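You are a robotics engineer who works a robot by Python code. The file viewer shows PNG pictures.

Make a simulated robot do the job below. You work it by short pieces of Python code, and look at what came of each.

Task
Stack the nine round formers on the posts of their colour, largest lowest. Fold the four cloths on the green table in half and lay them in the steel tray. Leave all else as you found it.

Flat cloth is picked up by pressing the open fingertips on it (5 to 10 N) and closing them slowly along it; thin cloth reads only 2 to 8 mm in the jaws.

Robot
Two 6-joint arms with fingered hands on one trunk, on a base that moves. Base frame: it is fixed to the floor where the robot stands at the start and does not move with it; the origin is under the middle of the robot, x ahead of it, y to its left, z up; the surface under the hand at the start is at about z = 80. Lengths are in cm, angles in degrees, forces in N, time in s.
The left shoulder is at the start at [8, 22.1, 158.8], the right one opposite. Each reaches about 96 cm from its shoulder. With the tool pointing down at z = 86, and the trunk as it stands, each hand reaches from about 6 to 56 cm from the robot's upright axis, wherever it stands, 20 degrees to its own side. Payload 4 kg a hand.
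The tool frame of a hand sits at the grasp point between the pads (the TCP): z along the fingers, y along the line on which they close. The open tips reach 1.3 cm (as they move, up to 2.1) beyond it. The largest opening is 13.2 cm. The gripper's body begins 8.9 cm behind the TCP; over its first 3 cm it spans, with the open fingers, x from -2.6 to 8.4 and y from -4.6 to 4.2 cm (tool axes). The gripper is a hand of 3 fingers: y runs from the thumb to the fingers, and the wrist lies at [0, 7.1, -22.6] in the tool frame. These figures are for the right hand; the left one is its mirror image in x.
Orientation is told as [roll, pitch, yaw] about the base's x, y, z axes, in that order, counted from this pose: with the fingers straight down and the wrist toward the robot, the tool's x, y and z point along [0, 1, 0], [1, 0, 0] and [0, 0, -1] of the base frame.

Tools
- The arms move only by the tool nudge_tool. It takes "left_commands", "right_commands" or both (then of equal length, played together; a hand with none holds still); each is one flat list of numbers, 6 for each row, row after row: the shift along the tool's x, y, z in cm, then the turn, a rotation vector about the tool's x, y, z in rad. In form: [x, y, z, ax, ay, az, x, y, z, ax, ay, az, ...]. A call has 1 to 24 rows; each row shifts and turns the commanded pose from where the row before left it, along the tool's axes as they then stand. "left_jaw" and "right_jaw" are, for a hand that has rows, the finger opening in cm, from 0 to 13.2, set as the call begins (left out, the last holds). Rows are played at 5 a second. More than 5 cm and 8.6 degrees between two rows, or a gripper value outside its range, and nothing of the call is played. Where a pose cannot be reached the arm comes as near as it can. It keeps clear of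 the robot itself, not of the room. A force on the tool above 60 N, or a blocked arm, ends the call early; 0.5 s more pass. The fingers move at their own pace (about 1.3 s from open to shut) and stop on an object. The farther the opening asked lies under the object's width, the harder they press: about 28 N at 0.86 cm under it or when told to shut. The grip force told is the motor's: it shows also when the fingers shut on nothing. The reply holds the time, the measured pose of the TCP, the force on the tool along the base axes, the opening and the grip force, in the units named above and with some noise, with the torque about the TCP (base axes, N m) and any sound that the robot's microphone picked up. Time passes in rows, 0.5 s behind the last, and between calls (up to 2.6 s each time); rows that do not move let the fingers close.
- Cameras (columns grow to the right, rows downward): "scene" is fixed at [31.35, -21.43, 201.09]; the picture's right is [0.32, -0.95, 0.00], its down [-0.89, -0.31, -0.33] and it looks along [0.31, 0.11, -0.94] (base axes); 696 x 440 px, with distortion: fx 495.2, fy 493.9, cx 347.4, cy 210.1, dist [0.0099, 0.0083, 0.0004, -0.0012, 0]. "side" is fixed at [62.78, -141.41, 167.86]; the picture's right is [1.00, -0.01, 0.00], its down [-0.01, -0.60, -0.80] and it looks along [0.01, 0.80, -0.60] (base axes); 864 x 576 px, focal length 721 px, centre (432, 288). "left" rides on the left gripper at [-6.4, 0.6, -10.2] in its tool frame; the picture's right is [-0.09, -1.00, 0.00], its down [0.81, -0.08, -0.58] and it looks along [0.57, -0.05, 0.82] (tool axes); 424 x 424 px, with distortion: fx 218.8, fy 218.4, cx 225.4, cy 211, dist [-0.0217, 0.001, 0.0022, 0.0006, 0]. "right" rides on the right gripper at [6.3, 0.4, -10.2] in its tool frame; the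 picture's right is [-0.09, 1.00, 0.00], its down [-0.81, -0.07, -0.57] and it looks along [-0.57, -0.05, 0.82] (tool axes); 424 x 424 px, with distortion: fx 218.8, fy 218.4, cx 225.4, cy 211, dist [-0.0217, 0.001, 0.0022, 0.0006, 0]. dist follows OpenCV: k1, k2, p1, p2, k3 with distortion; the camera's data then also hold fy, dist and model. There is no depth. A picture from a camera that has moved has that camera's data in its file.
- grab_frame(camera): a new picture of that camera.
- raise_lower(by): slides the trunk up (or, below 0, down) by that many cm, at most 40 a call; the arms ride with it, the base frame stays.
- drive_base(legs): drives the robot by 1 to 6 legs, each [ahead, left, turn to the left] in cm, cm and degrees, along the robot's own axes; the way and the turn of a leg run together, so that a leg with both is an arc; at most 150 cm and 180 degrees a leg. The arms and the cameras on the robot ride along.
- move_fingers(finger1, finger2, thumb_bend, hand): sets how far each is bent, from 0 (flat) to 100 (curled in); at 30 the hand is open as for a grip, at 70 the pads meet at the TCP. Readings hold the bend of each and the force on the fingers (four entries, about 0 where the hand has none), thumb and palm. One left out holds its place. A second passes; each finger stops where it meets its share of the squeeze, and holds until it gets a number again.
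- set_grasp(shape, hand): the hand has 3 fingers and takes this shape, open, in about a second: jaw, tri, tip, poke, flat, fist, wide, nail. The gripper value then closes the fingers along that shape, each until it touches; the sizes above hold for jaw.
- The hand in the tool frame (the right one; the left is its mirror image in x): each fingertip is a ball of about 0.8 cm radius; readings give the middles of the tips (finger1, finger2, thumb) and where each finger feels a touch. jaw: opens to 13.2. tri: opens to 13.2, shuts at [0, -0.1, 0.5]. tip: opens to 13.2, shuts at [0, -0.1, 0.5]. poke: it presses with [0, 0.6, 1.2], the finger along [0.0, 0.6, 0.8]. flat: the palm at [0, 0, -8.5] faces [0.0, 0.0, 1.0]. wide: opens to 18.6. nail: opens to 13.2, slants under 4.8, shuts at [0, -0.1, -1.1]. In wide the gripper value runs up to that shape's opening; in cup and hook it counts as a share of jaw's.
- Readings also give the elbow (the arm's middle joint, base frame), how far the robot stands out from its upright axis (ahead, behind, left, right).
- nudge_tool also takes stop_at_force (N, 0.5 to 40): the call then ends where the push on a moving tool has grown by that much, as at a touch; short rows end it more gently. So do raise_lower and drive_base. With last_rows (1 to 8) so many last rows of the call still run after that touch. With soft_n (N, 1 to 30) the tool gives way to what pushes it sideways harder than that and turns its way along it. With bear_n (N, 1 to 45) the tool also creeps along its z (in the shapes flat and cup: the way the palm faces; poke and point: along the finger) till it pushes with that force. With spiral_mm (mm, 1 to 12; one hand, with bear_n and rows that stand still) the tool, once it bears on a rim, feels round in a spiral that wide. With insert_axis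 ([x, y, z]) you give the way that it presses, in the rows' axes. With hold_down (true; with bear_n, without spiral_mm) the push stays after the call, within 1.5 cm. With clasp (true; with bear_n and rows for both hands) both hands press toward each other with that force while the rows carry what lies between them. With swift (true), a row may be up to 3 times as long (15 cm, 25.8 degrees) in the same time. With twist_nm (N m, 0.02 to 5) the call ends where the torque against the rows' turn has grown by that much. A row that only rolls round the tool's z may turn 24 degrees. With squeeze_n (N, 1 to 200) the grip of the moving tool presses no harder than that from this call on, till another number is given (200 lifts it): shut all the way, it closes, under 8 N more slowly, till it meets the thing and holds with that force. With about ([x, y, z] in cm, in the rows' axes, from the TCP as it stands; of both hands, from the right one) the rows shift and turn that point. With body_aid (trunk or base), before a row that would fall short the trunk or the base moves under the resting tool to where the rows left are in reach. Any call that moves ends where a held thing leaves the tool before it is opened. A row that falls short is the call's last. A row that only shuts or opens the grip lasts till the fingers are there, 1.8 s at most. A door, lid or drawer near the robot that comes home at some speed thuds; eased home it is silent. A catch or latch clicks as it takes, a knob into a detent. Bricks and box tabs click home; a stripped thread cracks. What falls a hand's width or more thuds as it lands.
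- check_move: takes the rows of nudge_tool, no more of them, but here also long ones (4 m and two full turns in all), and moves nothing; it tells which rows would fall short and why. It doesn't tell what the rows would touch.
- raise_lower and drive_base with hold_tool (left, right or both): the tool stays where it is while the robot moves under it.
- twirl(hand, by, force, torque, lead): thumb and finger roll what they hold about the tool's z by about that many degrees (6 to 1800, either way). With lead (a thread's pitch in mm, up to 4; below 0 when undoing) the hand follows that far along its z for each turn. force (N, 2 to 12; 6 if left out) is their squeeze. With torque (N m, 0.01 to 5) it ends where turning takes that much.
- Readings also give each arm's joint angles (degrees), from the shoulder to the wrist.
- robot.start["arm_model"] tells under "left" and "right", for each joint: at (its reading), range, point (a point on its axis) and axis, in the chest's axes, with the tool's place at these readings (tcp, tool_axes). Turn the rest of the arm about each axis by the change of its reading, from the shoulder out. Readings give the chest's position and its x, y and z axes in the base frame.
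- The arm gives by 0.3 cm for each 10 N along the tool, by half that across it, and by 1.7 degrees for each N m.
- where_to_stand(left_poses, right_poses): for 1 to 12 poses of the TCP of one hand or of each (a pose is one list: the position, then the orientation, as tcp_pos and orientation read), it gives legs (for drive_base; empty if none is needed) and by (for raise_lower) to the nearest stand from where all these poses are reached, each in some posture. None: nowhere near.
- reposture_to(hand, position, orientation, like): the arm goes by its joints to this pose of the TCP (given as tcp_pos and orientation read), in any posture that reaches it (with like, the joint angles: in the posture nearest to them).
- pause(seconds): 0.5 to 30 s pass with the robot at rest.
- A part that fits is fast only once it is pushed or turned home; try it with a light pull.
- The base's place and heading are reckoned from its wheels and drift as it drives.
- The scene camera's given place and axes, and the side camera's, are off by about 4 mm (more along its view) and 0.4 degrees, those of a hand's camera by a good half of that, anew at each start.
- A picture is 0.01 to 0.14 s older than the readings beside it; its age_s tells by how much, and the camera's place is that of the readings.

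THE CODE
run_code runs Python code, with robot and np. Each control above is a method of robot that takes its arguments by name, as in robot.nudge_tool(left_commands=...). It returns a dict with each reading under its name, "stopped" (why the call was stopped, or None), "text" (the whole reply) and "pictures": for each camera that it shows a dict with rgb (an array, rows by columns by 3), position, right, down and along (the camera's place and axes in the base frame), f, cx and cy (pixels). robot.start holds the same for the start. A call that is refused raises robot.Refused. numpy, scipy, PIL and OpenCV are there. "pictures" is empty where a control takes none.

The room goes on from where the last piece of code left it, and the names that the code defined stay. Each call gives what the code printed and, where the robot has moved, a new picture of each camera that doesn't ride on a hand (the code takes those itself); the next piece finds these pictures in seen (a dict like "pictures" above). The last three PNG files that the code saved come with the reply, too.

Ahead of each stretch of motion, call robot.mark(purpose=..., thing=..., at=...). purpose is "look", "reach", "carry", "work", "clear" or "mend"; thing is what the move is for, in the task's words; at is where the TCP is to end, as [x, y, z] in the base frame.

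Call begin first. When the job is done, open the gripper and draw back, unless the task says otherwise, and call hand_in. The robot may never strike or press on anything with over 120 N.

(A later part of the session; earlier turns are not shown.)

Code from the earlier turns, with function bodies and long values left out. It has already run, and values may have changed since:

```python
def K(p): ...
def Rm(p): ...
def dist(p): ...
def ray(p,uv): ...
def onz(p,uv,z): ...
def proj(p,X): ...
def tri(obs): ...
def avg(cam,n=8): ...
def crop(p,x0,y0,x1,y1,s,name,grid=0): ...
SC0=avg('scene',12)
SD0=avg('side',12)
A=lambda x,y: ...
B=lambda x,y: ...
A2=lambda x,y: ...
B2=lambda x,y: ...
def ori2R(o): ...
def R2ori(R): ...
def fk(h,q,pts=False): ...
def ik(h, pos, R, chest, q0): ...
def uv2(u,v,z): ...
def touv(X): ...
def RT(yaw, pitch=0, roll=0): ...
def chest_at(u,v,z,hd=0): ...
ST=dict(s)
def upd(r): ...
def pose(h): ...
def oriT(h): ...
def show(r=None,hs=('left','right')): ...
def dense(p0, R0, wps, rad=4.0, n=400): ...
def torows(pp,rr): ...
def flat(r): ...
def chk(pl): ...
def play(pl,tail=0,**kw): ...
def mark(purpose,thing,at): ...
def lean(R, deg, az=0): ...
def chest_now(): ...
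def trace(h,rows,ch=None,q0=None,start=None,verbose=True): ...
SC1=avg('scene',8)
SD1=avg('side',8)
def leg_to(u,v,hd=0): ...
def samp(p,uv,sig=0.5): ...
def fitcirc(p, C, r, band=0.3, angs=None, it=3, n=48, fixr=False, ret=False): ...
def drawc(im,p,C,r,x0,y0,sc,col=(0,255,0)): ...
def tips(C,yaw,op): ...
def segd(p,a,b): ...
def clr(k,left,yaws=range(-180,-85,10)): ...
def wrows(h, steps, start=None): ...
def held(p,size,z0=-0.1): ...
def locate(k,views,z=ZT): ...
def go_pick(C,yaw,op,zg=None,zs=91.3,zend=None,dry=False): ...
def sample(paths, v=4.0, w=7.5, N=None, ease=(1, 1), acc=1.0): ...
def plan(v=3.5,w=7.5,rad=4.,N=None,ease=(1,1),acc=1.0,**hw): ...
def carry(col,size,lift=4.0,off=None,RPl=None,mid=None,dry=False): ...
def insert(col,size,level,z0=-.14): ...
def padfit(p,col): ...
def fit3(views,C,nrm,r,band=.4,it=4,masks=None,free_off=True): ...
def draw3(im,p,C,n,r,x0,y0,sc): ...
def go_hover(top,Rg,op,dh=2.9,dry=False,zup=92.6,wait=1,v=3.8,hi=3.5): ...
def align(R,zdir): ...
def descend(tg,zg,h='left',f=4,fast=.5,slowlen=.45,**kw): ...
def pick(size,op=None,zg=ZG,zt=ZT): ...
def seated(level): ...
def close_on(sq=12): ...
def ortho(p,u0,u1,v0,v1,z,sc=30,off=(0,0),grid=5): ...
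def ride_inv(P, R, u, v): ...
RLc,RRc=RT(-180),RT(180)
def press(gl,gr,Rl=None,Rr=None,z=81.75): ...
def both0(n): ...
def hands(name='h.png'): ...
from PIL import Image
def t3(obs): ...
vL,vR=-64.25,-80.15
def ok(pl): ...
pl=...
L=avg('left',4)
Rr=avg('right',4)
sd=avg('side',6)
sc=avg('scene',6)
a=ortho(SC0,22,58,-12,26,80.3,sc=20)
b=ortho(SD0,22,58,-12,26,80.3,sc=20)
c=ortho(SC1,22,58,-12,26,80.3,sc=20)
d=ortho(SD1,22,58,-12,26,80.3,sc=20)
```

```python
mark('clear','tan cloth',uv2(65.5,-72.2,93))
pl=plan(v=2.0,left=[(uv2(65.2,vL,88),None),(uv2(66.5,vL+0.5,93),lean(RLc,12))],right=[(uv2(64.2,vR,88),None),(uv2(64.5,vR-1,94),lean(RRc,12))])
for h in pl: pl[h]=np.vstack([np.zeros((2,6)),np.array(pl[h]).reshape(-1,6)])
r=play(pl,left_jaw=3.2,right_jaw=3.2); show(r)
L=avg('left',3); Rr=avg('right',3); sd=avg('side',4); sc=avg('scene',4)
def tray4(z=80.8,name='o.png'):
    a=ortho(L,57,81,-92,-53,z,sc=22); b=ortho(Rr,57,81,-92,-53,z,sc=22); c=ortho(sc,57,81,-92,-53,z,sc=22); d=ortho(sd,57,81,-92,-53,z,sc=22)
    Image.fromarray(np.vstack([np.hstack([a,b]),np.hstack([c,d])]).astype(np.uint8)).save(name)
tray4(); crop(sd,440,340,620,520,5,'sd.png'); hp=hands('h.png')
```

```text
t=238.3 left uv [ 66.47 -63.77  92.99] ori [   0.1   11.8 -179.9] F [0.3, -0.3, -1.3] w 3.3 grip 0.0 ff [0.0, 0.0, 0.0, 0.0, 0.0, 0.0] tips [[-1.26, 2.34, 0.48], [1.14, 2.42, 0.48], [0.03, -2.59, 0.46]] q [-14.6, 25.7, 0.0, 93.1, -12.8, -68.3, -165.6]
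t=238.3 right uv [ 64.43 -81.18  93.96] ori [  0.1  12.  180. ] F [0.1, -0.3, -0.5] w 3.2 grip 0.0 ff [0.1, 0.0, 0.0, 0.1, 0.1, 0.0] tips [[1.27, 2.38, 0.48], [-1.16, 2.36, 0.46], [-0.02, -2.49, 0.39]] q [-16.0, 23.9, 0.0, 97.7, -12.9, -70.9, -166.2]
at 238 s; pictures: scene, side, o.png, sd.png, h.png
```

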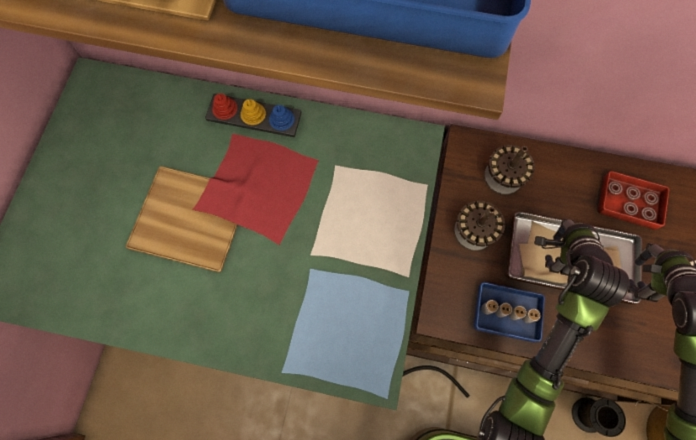

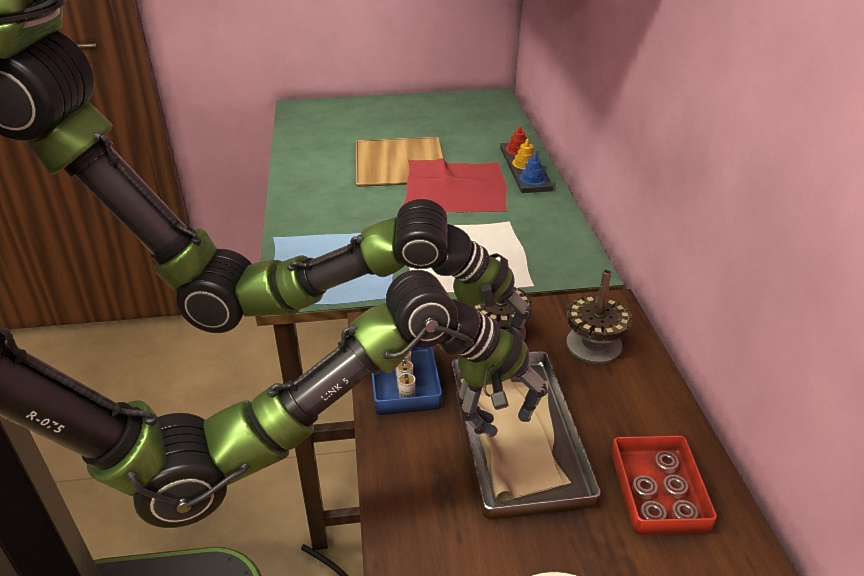

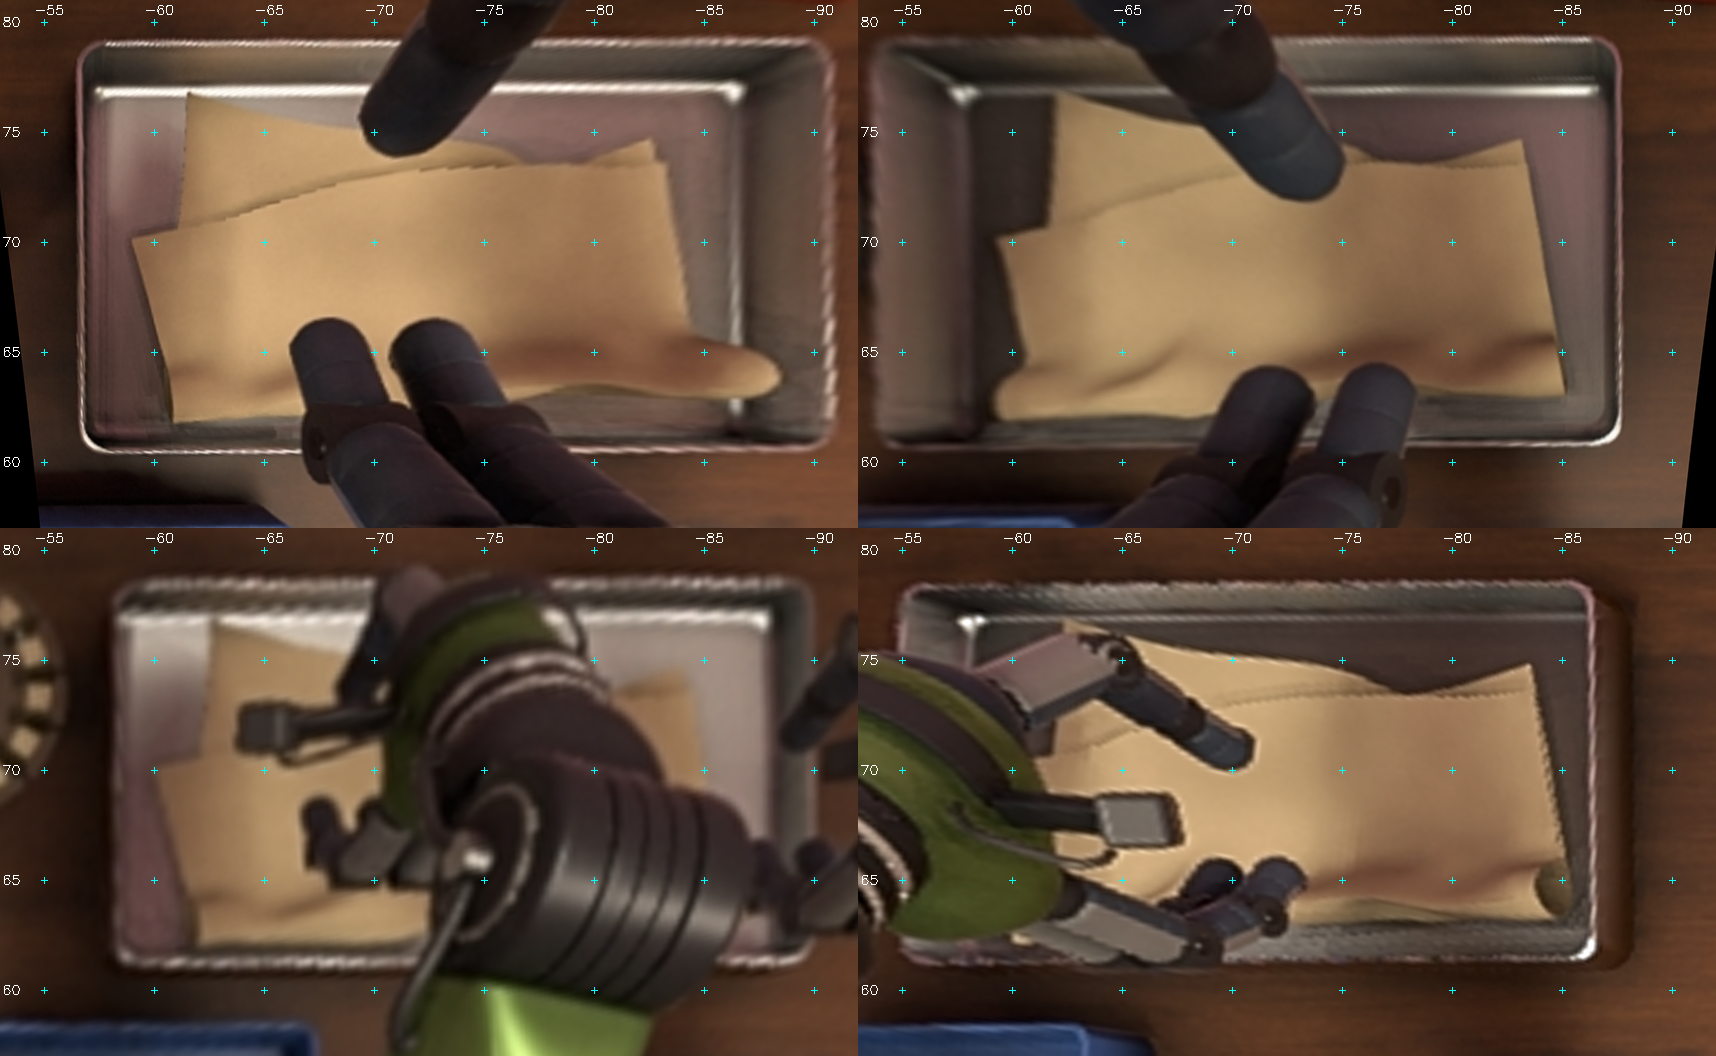

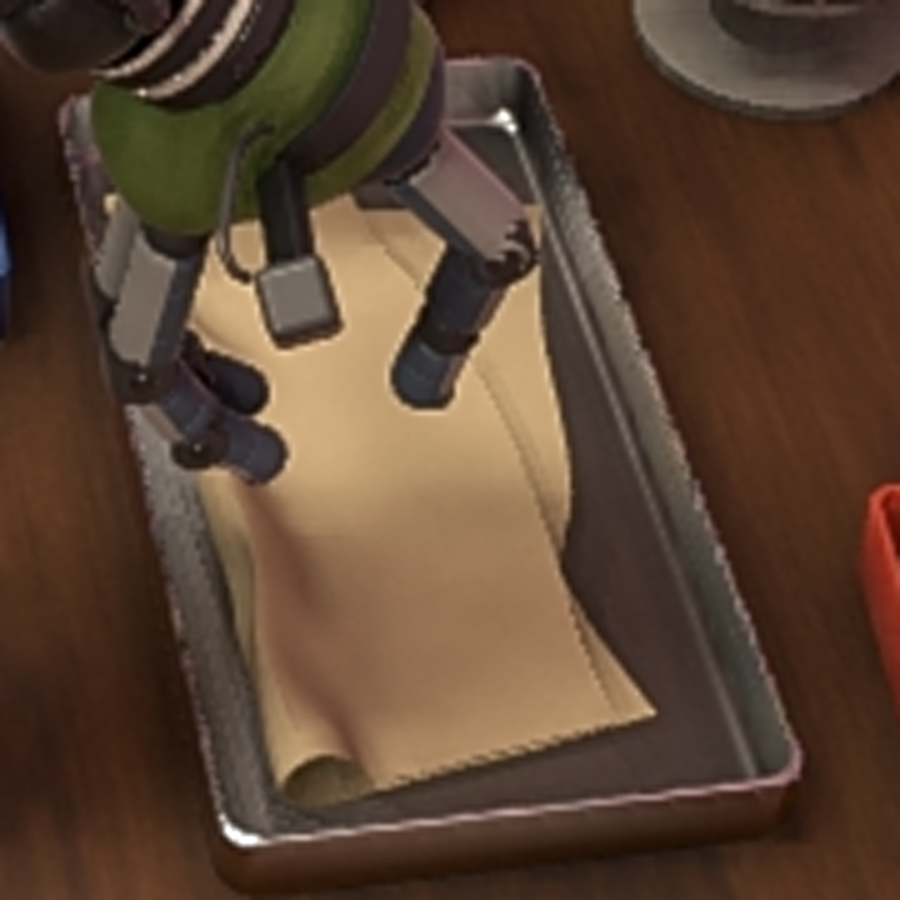

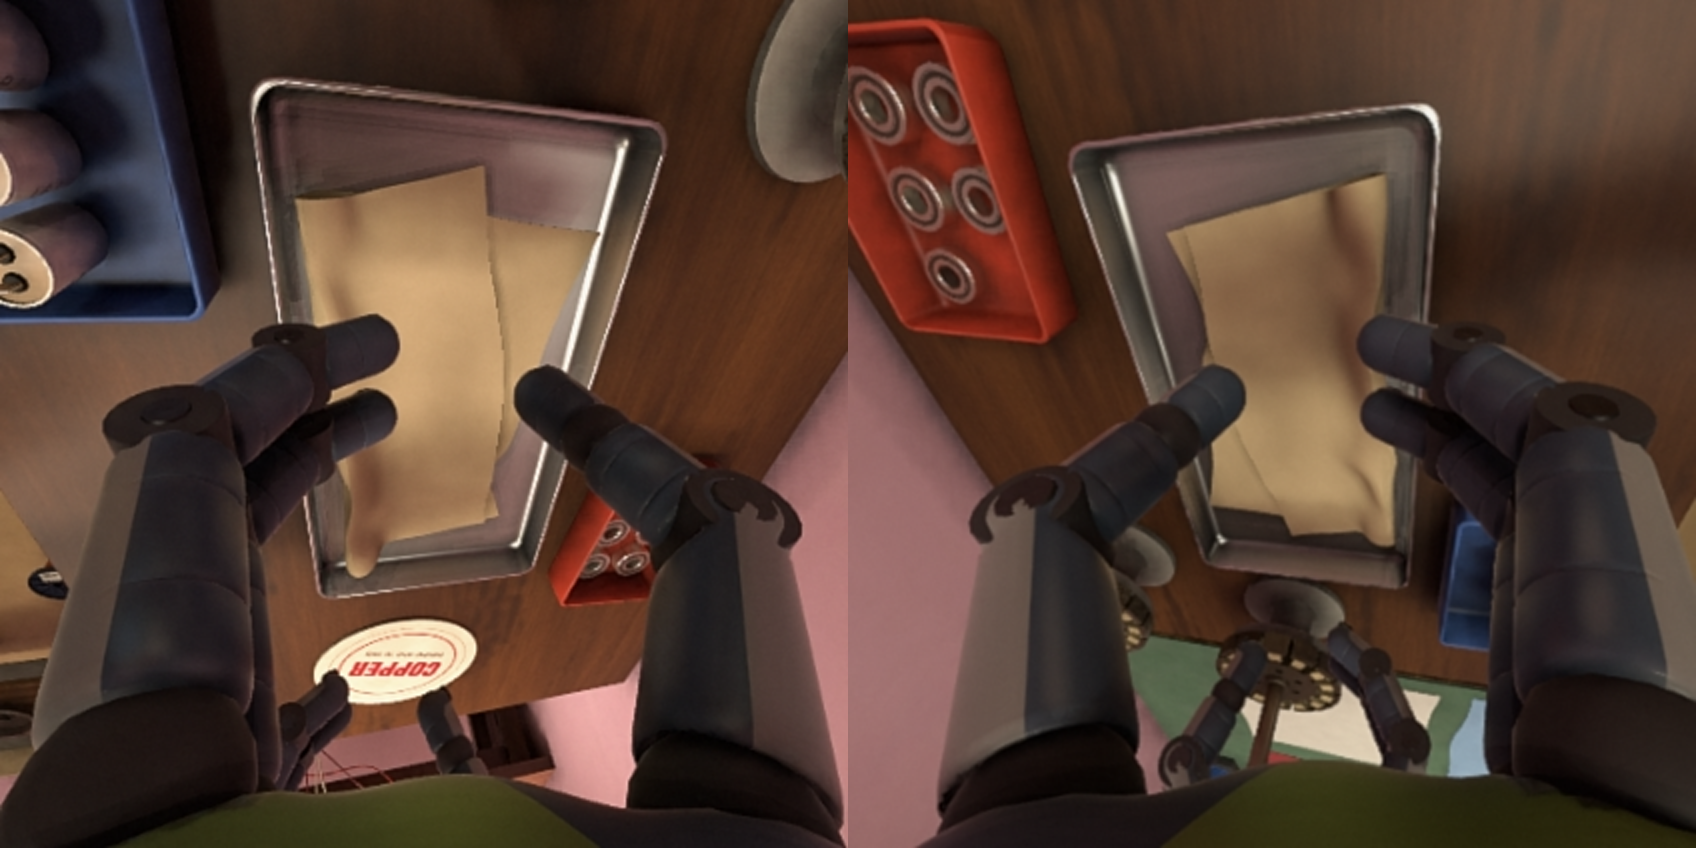

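```python
mark('mend','tan cloth',uv2(69.5,-61.3,83))
r=robot.move_fingers(hand='left',finger1=68,finger2=88,thumb_bend=26); upd(r); show(r,('left',))
print(r['left_bend'])
tips=np.array(r['left_fingertips'])
for ang in (20,25):
    R=lean(RLc,ang)
    print(ang,[np.round(touv(R@t),2) for t in tips])
```

```text
t=239.6 left uv [ 66.48 -63.78  92.98] ori [   0.2   11.8 -179.9] F [0.9, -0.3, -0.8] w 6.79 grip 0.0 ff [0.0, 0.0, 0.0, 0.0, 0.0, 0.0] tips [[-1.14, 1.13, 0.52], [1.25, -1.4, -1.59], [-0.06, -7.12, 0.56]] q [-14.6, 25.7, 0.0, 93.0, -12.8, -68.3, -165.6]
[68.0, 85.0, 32.0]
20 [array([-0.88,  1.14, -0.88]), array([ 0.77, -1.25,  1.97]), array([6.88, 0.06, 1.91])]
25 [array([-0.8 ,  1.14, -0.95]), array([ 0.6 , -1.25,  2.03]), array([6.69, 0.06, 2.5 ])]
at 240 s; pictures: scene, side
```

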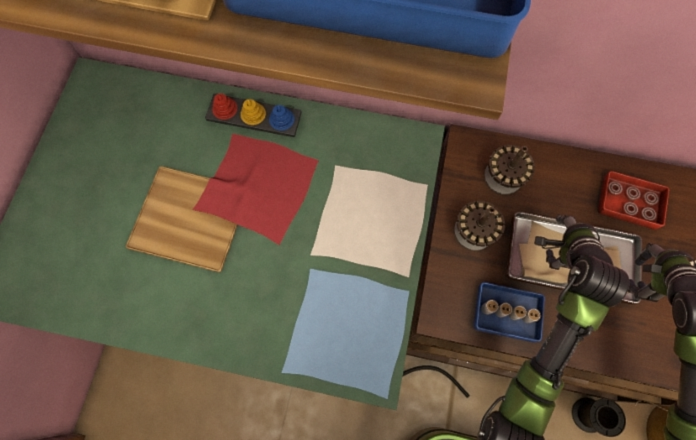

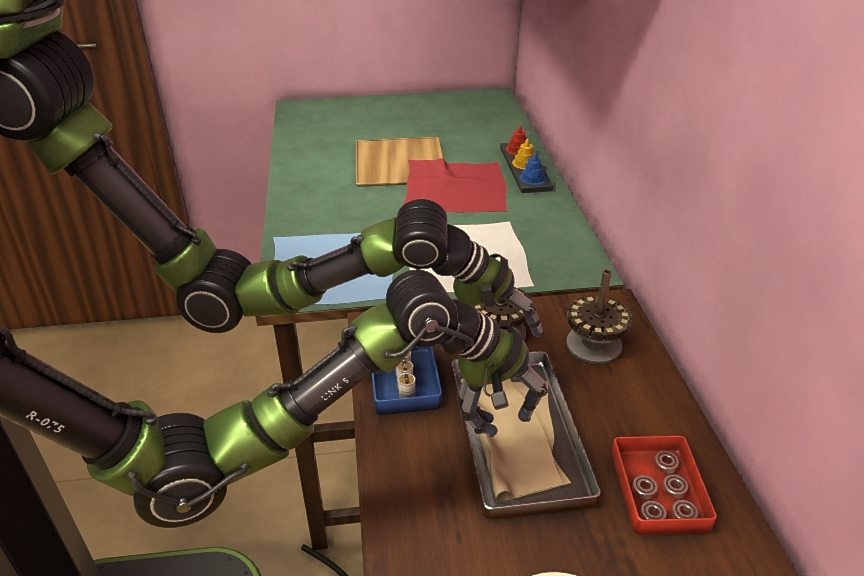

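```python
R25=lean(RLc,25)
pl=plan(v=1.8,rad=3,left=[(uv2(69.6,-61.3,87.5),R25),(uv2(69.9,-61.25,83.3),R25)])
if ok(pl):
    r=play(pl); show(r,('left',))
    L=avg('left',3); sd=avg('side',3)
    p,R=pose('left'); tp=[p+R@np.array(t) for t in r['left_fingertips']]
    print([np.round(touv(t),2) for t in tp])
    a=ortho(L,58,82,-70,-52,80.7,sc=36,grid=2)
    Image.fromarray(a.astype(np.uint8)).save('o.png')
    crop(L,0,0,424,424,2,'l.png'); crop(sd,420,260,620,440,5,'sd.png')
```

```text
t=241.6 left uv [ 69.94 -61.22  83.31] ori [ -0.1  25.2 179.8] F [1.0, -0.7, -0.4] w 7.62 grip 0.1 ff [0.1, 0.1, 0.1, 0.0, 0.0, 0.0] tips [[-1.14, 1.13, 0.52], [1.18, -1.67, -2.29], [0.01, -7.89, 0.27]] q [-12.1, 18.7, 0.0, 81.6, -19.0, -37.0, -159.4]
[array([ 69.14, -60.07,  82.36]), array([ 70.47, -62.4 ,  86.09]), array([ 77.19, -61.25,  86.43])]
at 242 s; pictures: scene, side, o.png, l.png, sd.png
```

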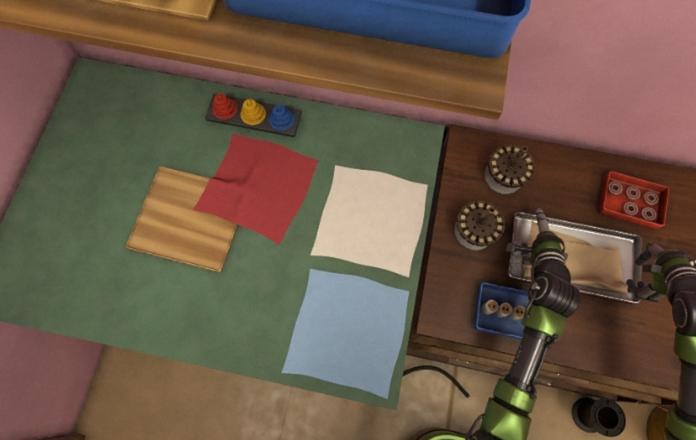

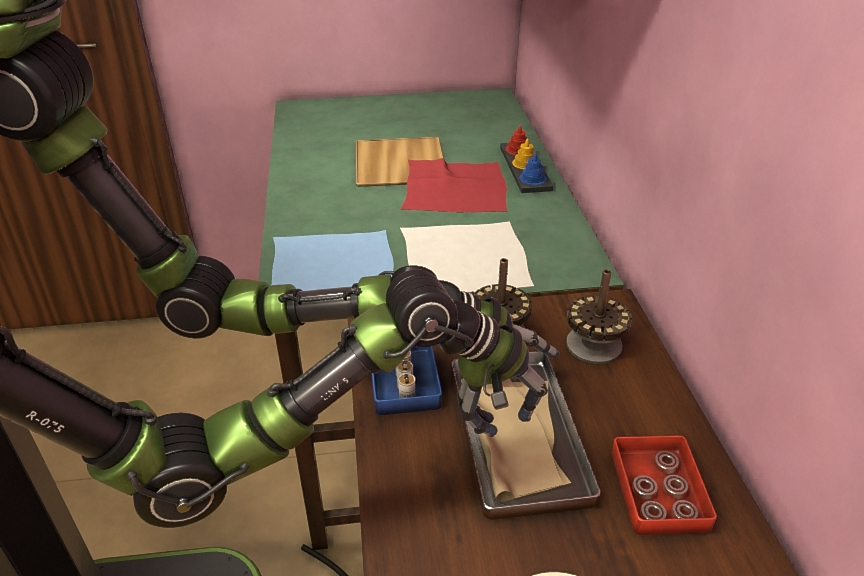

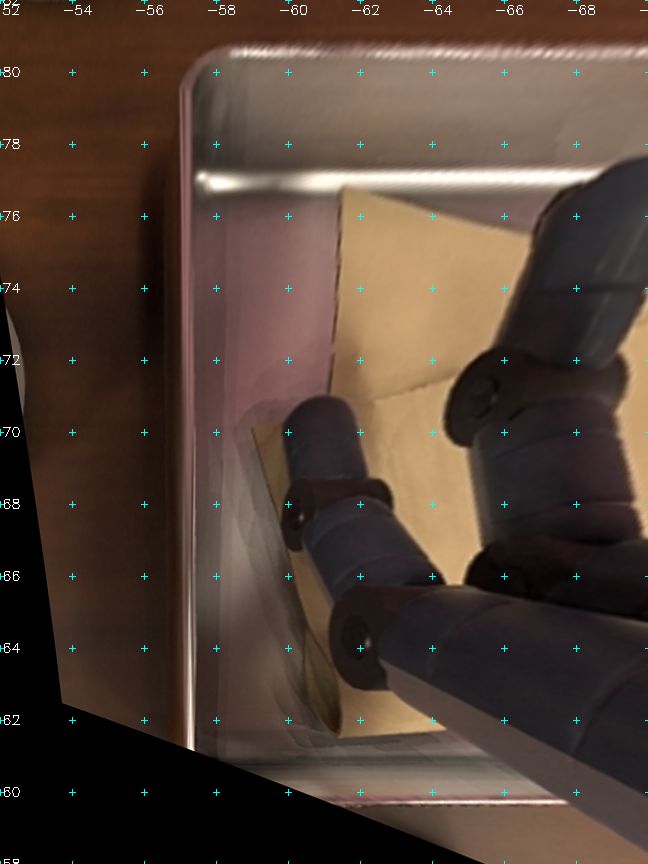

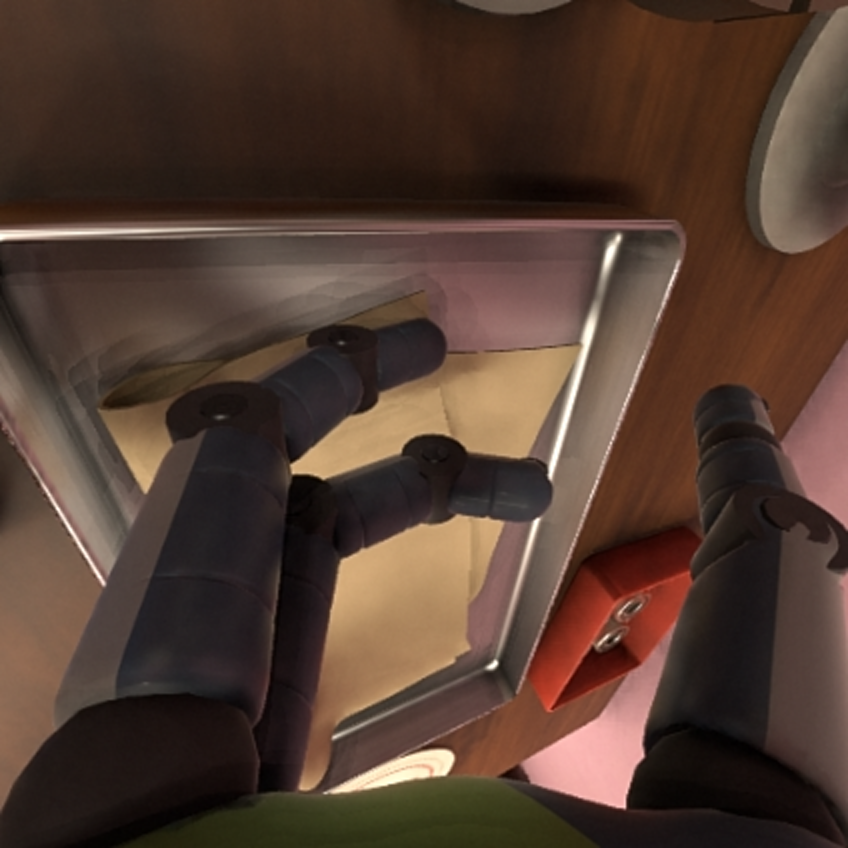

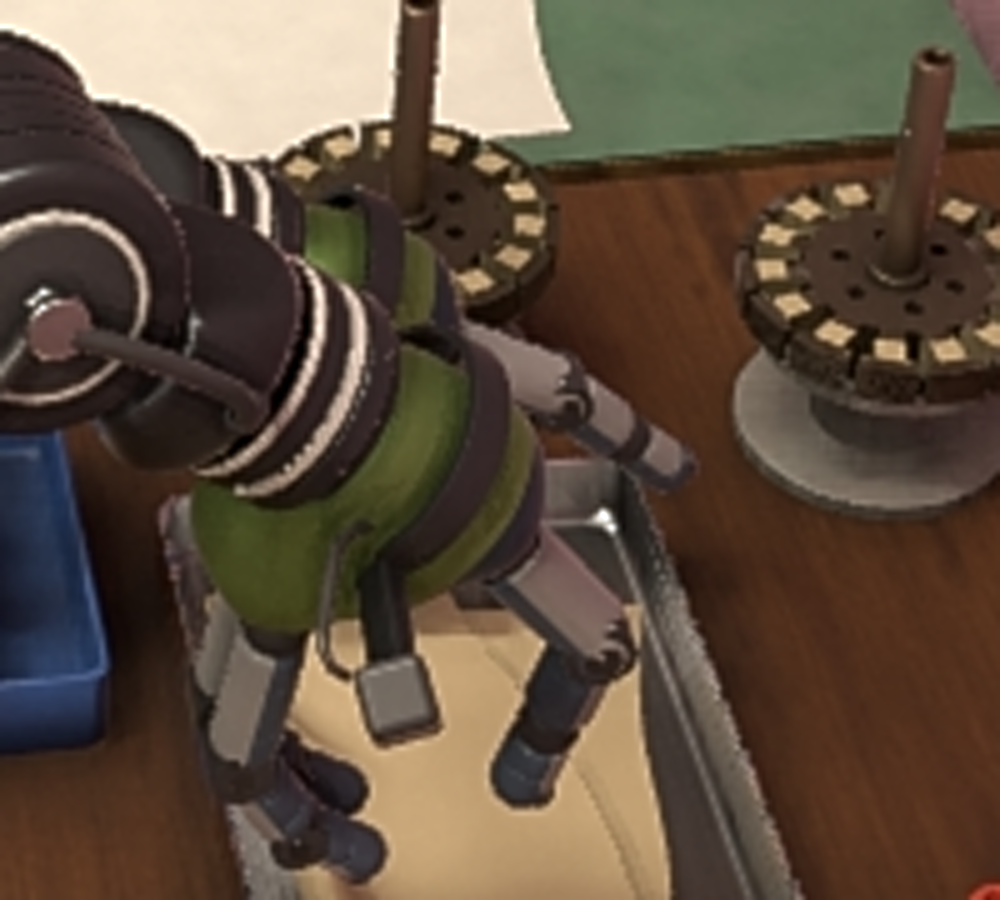

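```python
mark('work','tan cloth',uv2(75.7,-61.45,82.4))
d=lambda u,v,z: uv2(u,v,z)
steps=[d(-0.1,0,-0.6)]+[d(0,0,0)]*3+[d(0.35,0,0)]+[d(0.72,-0.03,0)]*7+[d(0.35,0,0)]
rows=wrows('left',steps)
r=robot.nudge_tool(left_commands=[float(x) for x in np.ravel(rows)],bear_n=3.5); upd(r); show(r,('left',)); print(r['stopped'])
L=avg('left',3); sd=avg('side',3); Rr=avg('right',3)
p,R=pose('left'); tp=[p+R@np.array(t) for t in r['left_fingertips']]
print([np.round(touv(t),2) for t in tp])
a=ortho(L,58,82,-80,-52,80.7,sc=30,grid=2); b=ortho(Rr,58,82,-88,-56,80.7,sc=30,grid=2)
Image.fromarray(np.hstack([a,b]).astype(np.uint8)).save('o.png')
crop(L,0,0,424,424,2,'l.png')
```

```text
t=244.7 left uv [ 75.92 -61.46  82.02] ori [ -0.1  25.2 179.8] F [0.1, -0.5, 1.8] w 7.36 grip 0.0 ff [0.1, 0.0, 0.0, 0.1, 0.0, 0.0] tips [[-1.24, 0.87, 0.43], [1.18, -1.67, -2.29], [0.01, -7.89, 0.27]] q [-11.0, 29.0, 0.0, 63.5, -21.5, -29.4, -156.4]
None
[array([ 75.32, -60.21,  81.26]), array([ 76.45, -62.64,  84.8 ]), array([ 83.17, -61.49,  85.14])]
at 245 s; pictures: scene, side, o.png, l.png
```

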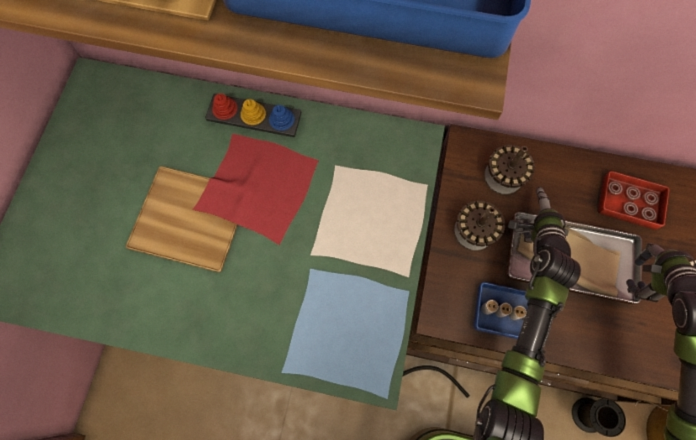

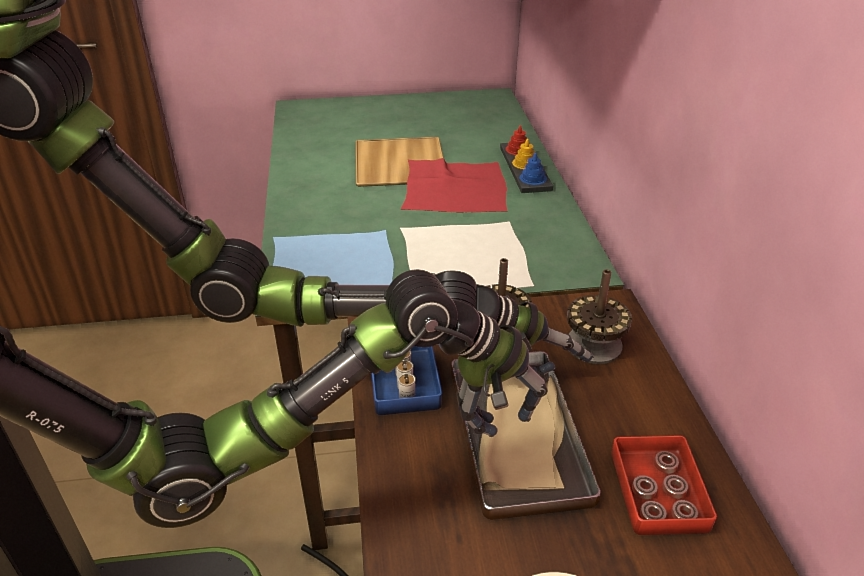

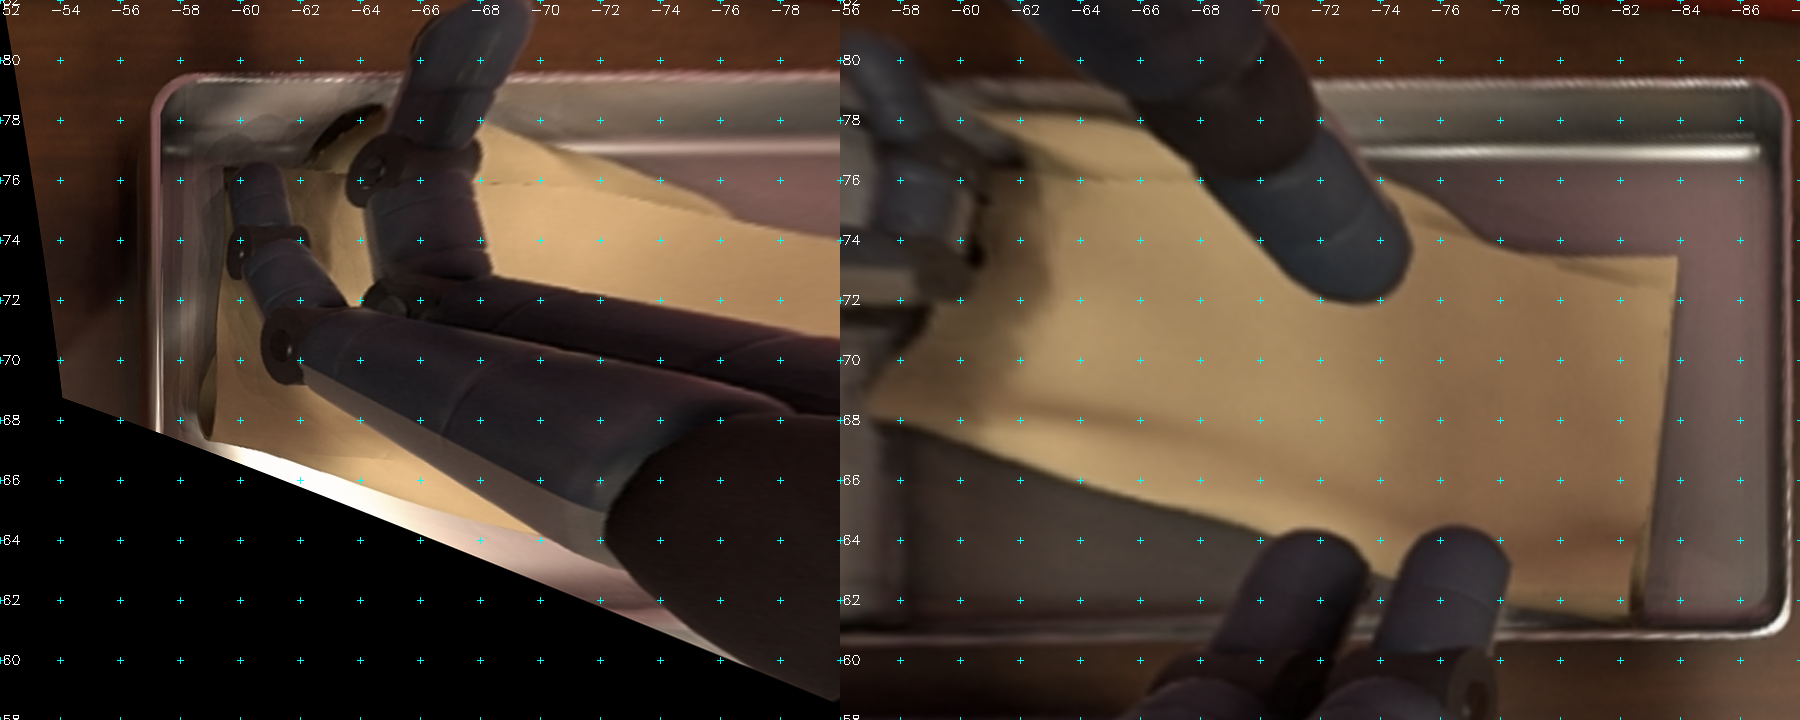

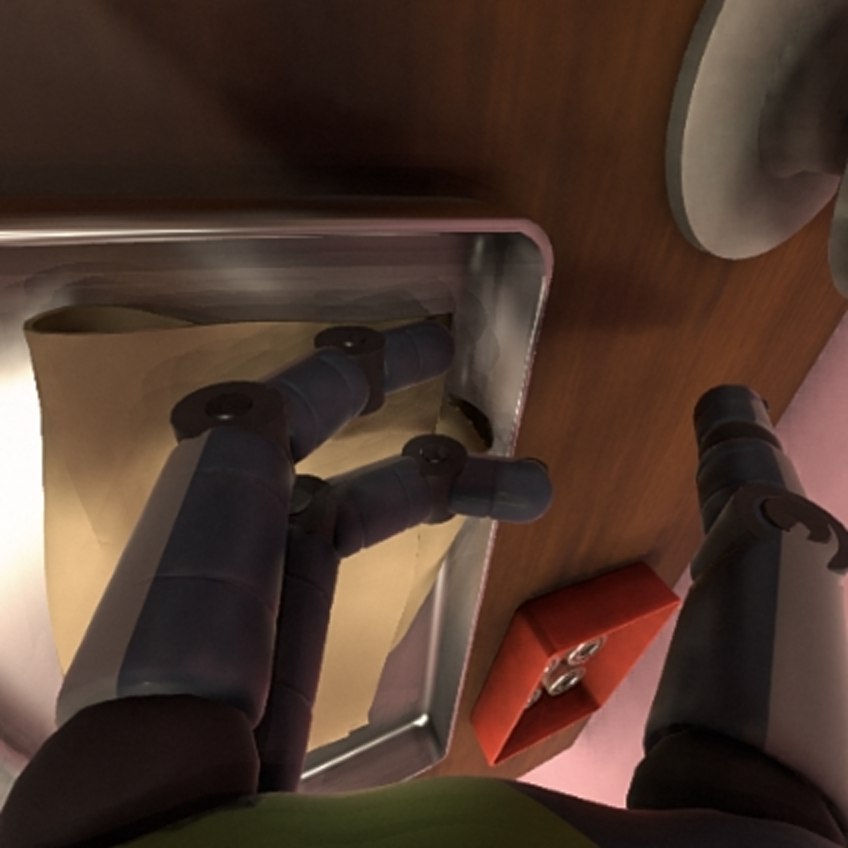

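```python
mark('mend','tan cloth',uv2(70,-61.4,82.1))
steps=[d(-0.4,0,0)]+[d(-0.85,0,0)]*6+[d(-0.4,0,0)]
rows=wrows('left',steps)
r=robot.nudge_tool(left_commands=[float(x) for x in np.ravel(rows)],bear_n=3.0); upd(r); show(r,('left',)); print(r['stopped'])
def look_left(u0=58,u1=82,z=80.7):
    global L,Rr,sd
    L=avg('left',3); sd=avg('side',3); Rr=avg('right',3)
    p,R=pose('left'); tp=[p+R@np.array(t) for t in ST['left_fingertips']]
    print([np.round(touv(t),2) for t in tp])
    a=ortho(L,u0,u1,-80,-52,z,sc=30,grid=2); b=ortho(Rr,u0,u1,-88,-56,z,sc=30,grid=2)
    Image.fromarray(np.hstack([a,b]).astype(np.uint8)).save('o.png')
    crop(L,0,0,424,424,2,'l.png')
look_left()
print(r['text'][-900:])
```

```text
t=246.7 left uv [ 70.78 -61.39  81.22] ori [ -0.3  25.6 179.7] F [3.1, 0.0, 8.5] w 6.42 grip 0.0 ff [0.1, 0.0, 0.0, 0.1, 0.1, 0.0] tips [[-1.2, -0.05, -0.01], [1.18, -1.67, -2.29], [0.01, -7.89, 0.27]] q [-12.1, 20.0, 0.0, 75.9, -21.5, -32.6, -156.6]
None
[array([ 70.83, -60.19,  81.26]), array([ 71.29, -62.58,  84.  ]), array([ 78.01, -61.43,  84.39])]
, [0.01, -7.89, 0.27]]
left_joint angles: [-12.1, 20.0, 0.0, 75.9, -21.5, -32.6, -156.6]
left_elbow: [27.0, -51.1, 98.9]
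right_tcp_pos: [73.42, -73.1, 93.98]
right_orientation: [0.0, 12.0, -173.3]
right_force: [-1.0, 0.1, -0.4]
right_wrist_torque: [-0.06, -0.18, -0.02]
right_width: 3.2
right_finger_force: 0.2
right_shape: jaw
right_bend: [61.0, 60.0, 60.0]
right_finger forces: [0.0, 0.0, 0.0, 0.1, 0.0, 0.0]
right_fingertips: [[1.27, 2.38, 0.48], [-1.16, 2.36, 0.46], [-0.02, -2.49, 0.39]]
right_joint angles: [-16.0, 24.0, 0.0, 97.5, -12.9, -70.9, -166.1]
right_elbow: [32.8, -86.2, 100.1]
left joints allow a turn about the tool's z of: [0.0, -340.0]
trunk travel left (down, up): [-58.1, 25.9]
robot x, y, heading: [5.06, -72.32, 5.9]
stands out: [82.0, 29.0, 31.0, 31.0]
chest position: [5.42, -72.15, 132.8]
chest axes: [[0.9942, 0.1078, -0.002], [-0.1078, 0.9942, 0.0], [0.002, 0.0002, 1.0]]
at 247 s; pictures: scene, side, o.png, l.png
```

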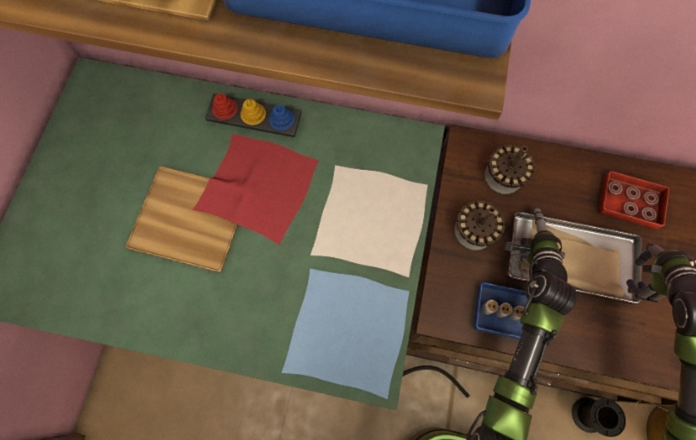

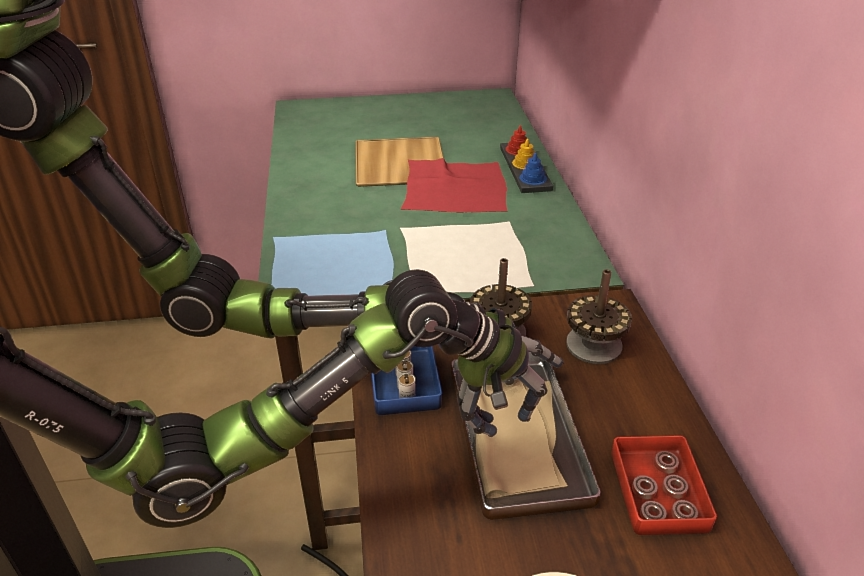

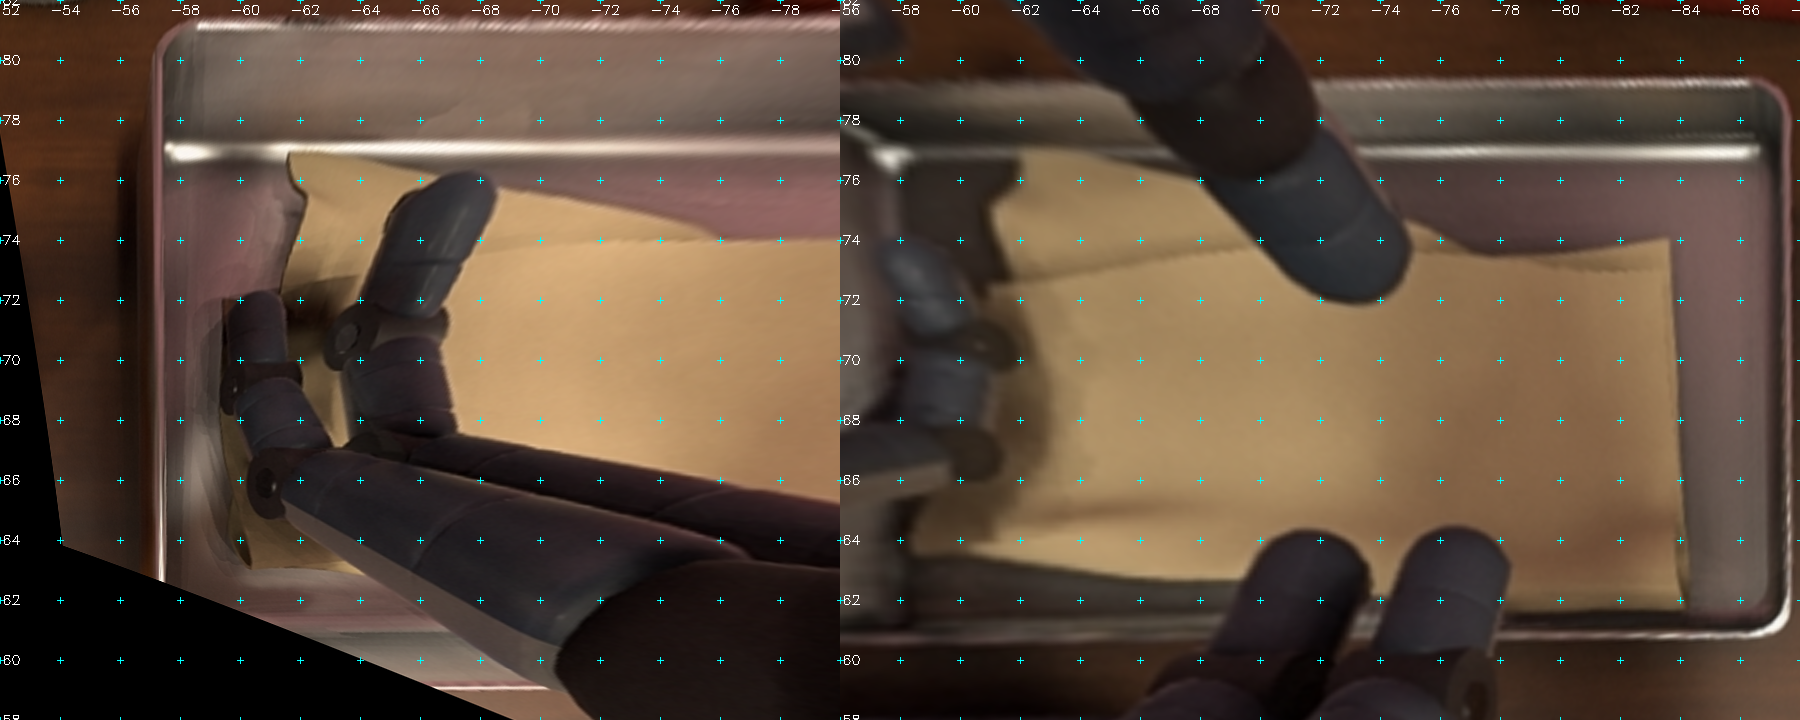

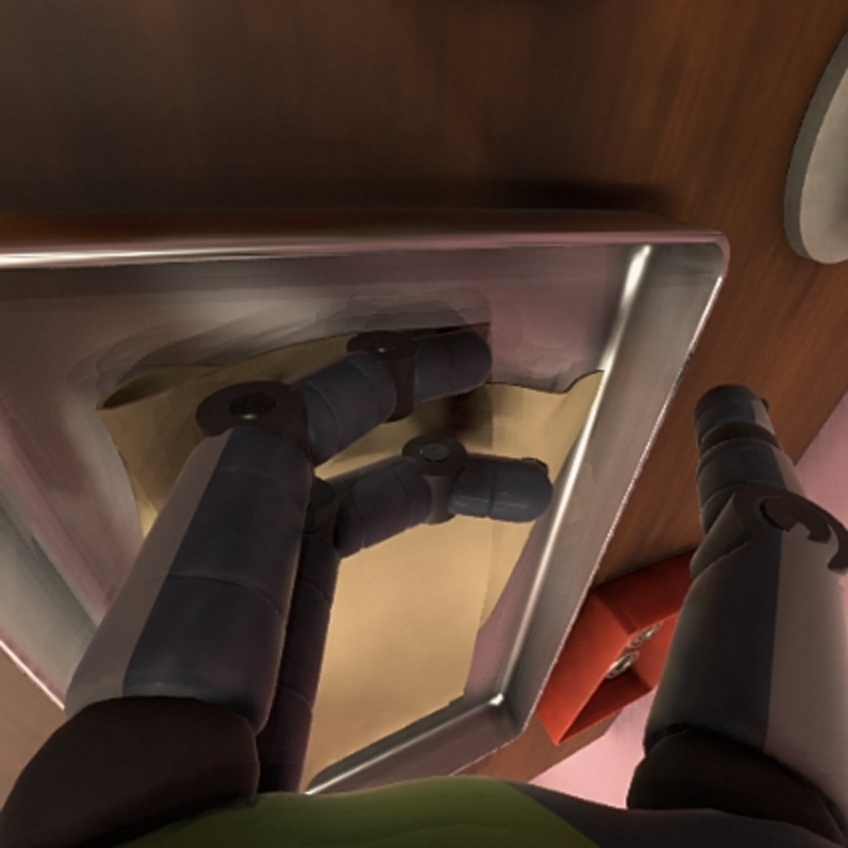

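```python
Rp=lean(RT(176),27,az=58)
tips=[np.array([1.2,0.8,0.5]),np.array([-1.2,0.8,0.5]),np.array([0,-0.9,0.4])]
offs=[touv(Rp@t) for t in tips]; print(np.round(offs,2))
k=int(np.argmin([o[2] for o in offs]))
P=np.array([72.0,-70.8,81.9])-offs[k]; print(P)
mark('mend','tan cloth',uv2(*P))
pl=plan(v=2.2,rad=3,right=[(uv2(P[0]-1,P[1]-1.5,P[2]+5),Rp),(uv2(*P),Rp)])
print(len(pl['right']))
if ok(pl):
    r=play(pl,right_jaw=0); show(r)
    r=robot.nudge_tool(right_commands=[0.0]*24,bear_n=4,hold_down=True); upd(r); show(r)
    look_left()
```

```text
[[-0.68 -0.82 -1.1 ]
 [-0.63  1.38 -0.13]
 [ 0.97  0.05 -0.16]]
[ 72.68 -69.98  83.  ]
11
t=249.4 left uv [ 70.74 -61.39  81.21] ori [ -0.3  25.5 179.7] F [2.2, -0.4, 8.0] w 6.42 grip 0.0 ff [0.0, 0.0, 0.0, 0.0, 0.0, 0.0] tips [[-1.2, -0.05, -0.01], [1.18, -1.67, -2.29], [0.01, -7.89, 0.27]] q [-12.2, 19.9, 0.0, 76.1, -21.5, -32.8, -156.7]
t=249.4 right uv [ 72.73 -69.92  83.05] ori [-24.5  12.2 173.5] F [0.2, -1.0, -1.4] w 0.0 grip 19.9 ff [0.1, 0.0, 0.0, 0.1, 0.1, 0.0] tips [[1.16, 0.38, 0.39], [-1.23, 0.27, 0.5], [-0.03, -0.1, 0.27]] q [-17.0, 33.3, 0.0, 60.0, -1.1, -36.3, -149.9]
t=250.8 left uv [ 70.73 -61.39  81.21] ori [ -0.3  25.5 179.7] F [1.6, -0.3, 8.1] w 6.42 grip 0.0 ff [0.0, 0.0, 0.0, 0.0, 0.1, 0.1] tips [[-1.2, -0.05, -0.01], [1.18, -1.67, -2.29], [0.01, -7.89, 0.27]] q [-12.2, 19.9, 0.0, 76.1, -21.5, -32.8, -156.7]
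t=250.8 right uv [ 72.9  -69.65  82.37] ori [-24.5  12.2 173.5] F [0.4, -0.9, -0.7] w 0.0 grip 20.2 ff [0.1, 0.0, 0.1, 0.0, 0.1, 0.0] tips [[1.17, 0.31, 0.37], [-1.3, 0.23, 0.38], [0.0, -0.06, 0.16]] q [-17.2, 33.9, 0.0, 57.9, -1.5, -34.7, -149.4]
[array([ 70.77, -60.19,  81.25]), array([ 71.25, -62.59,  83.99]), array([ 77.97, -61.44,  84.36])]
at 253 s; pictures: scene, side, o.png, l.png
```

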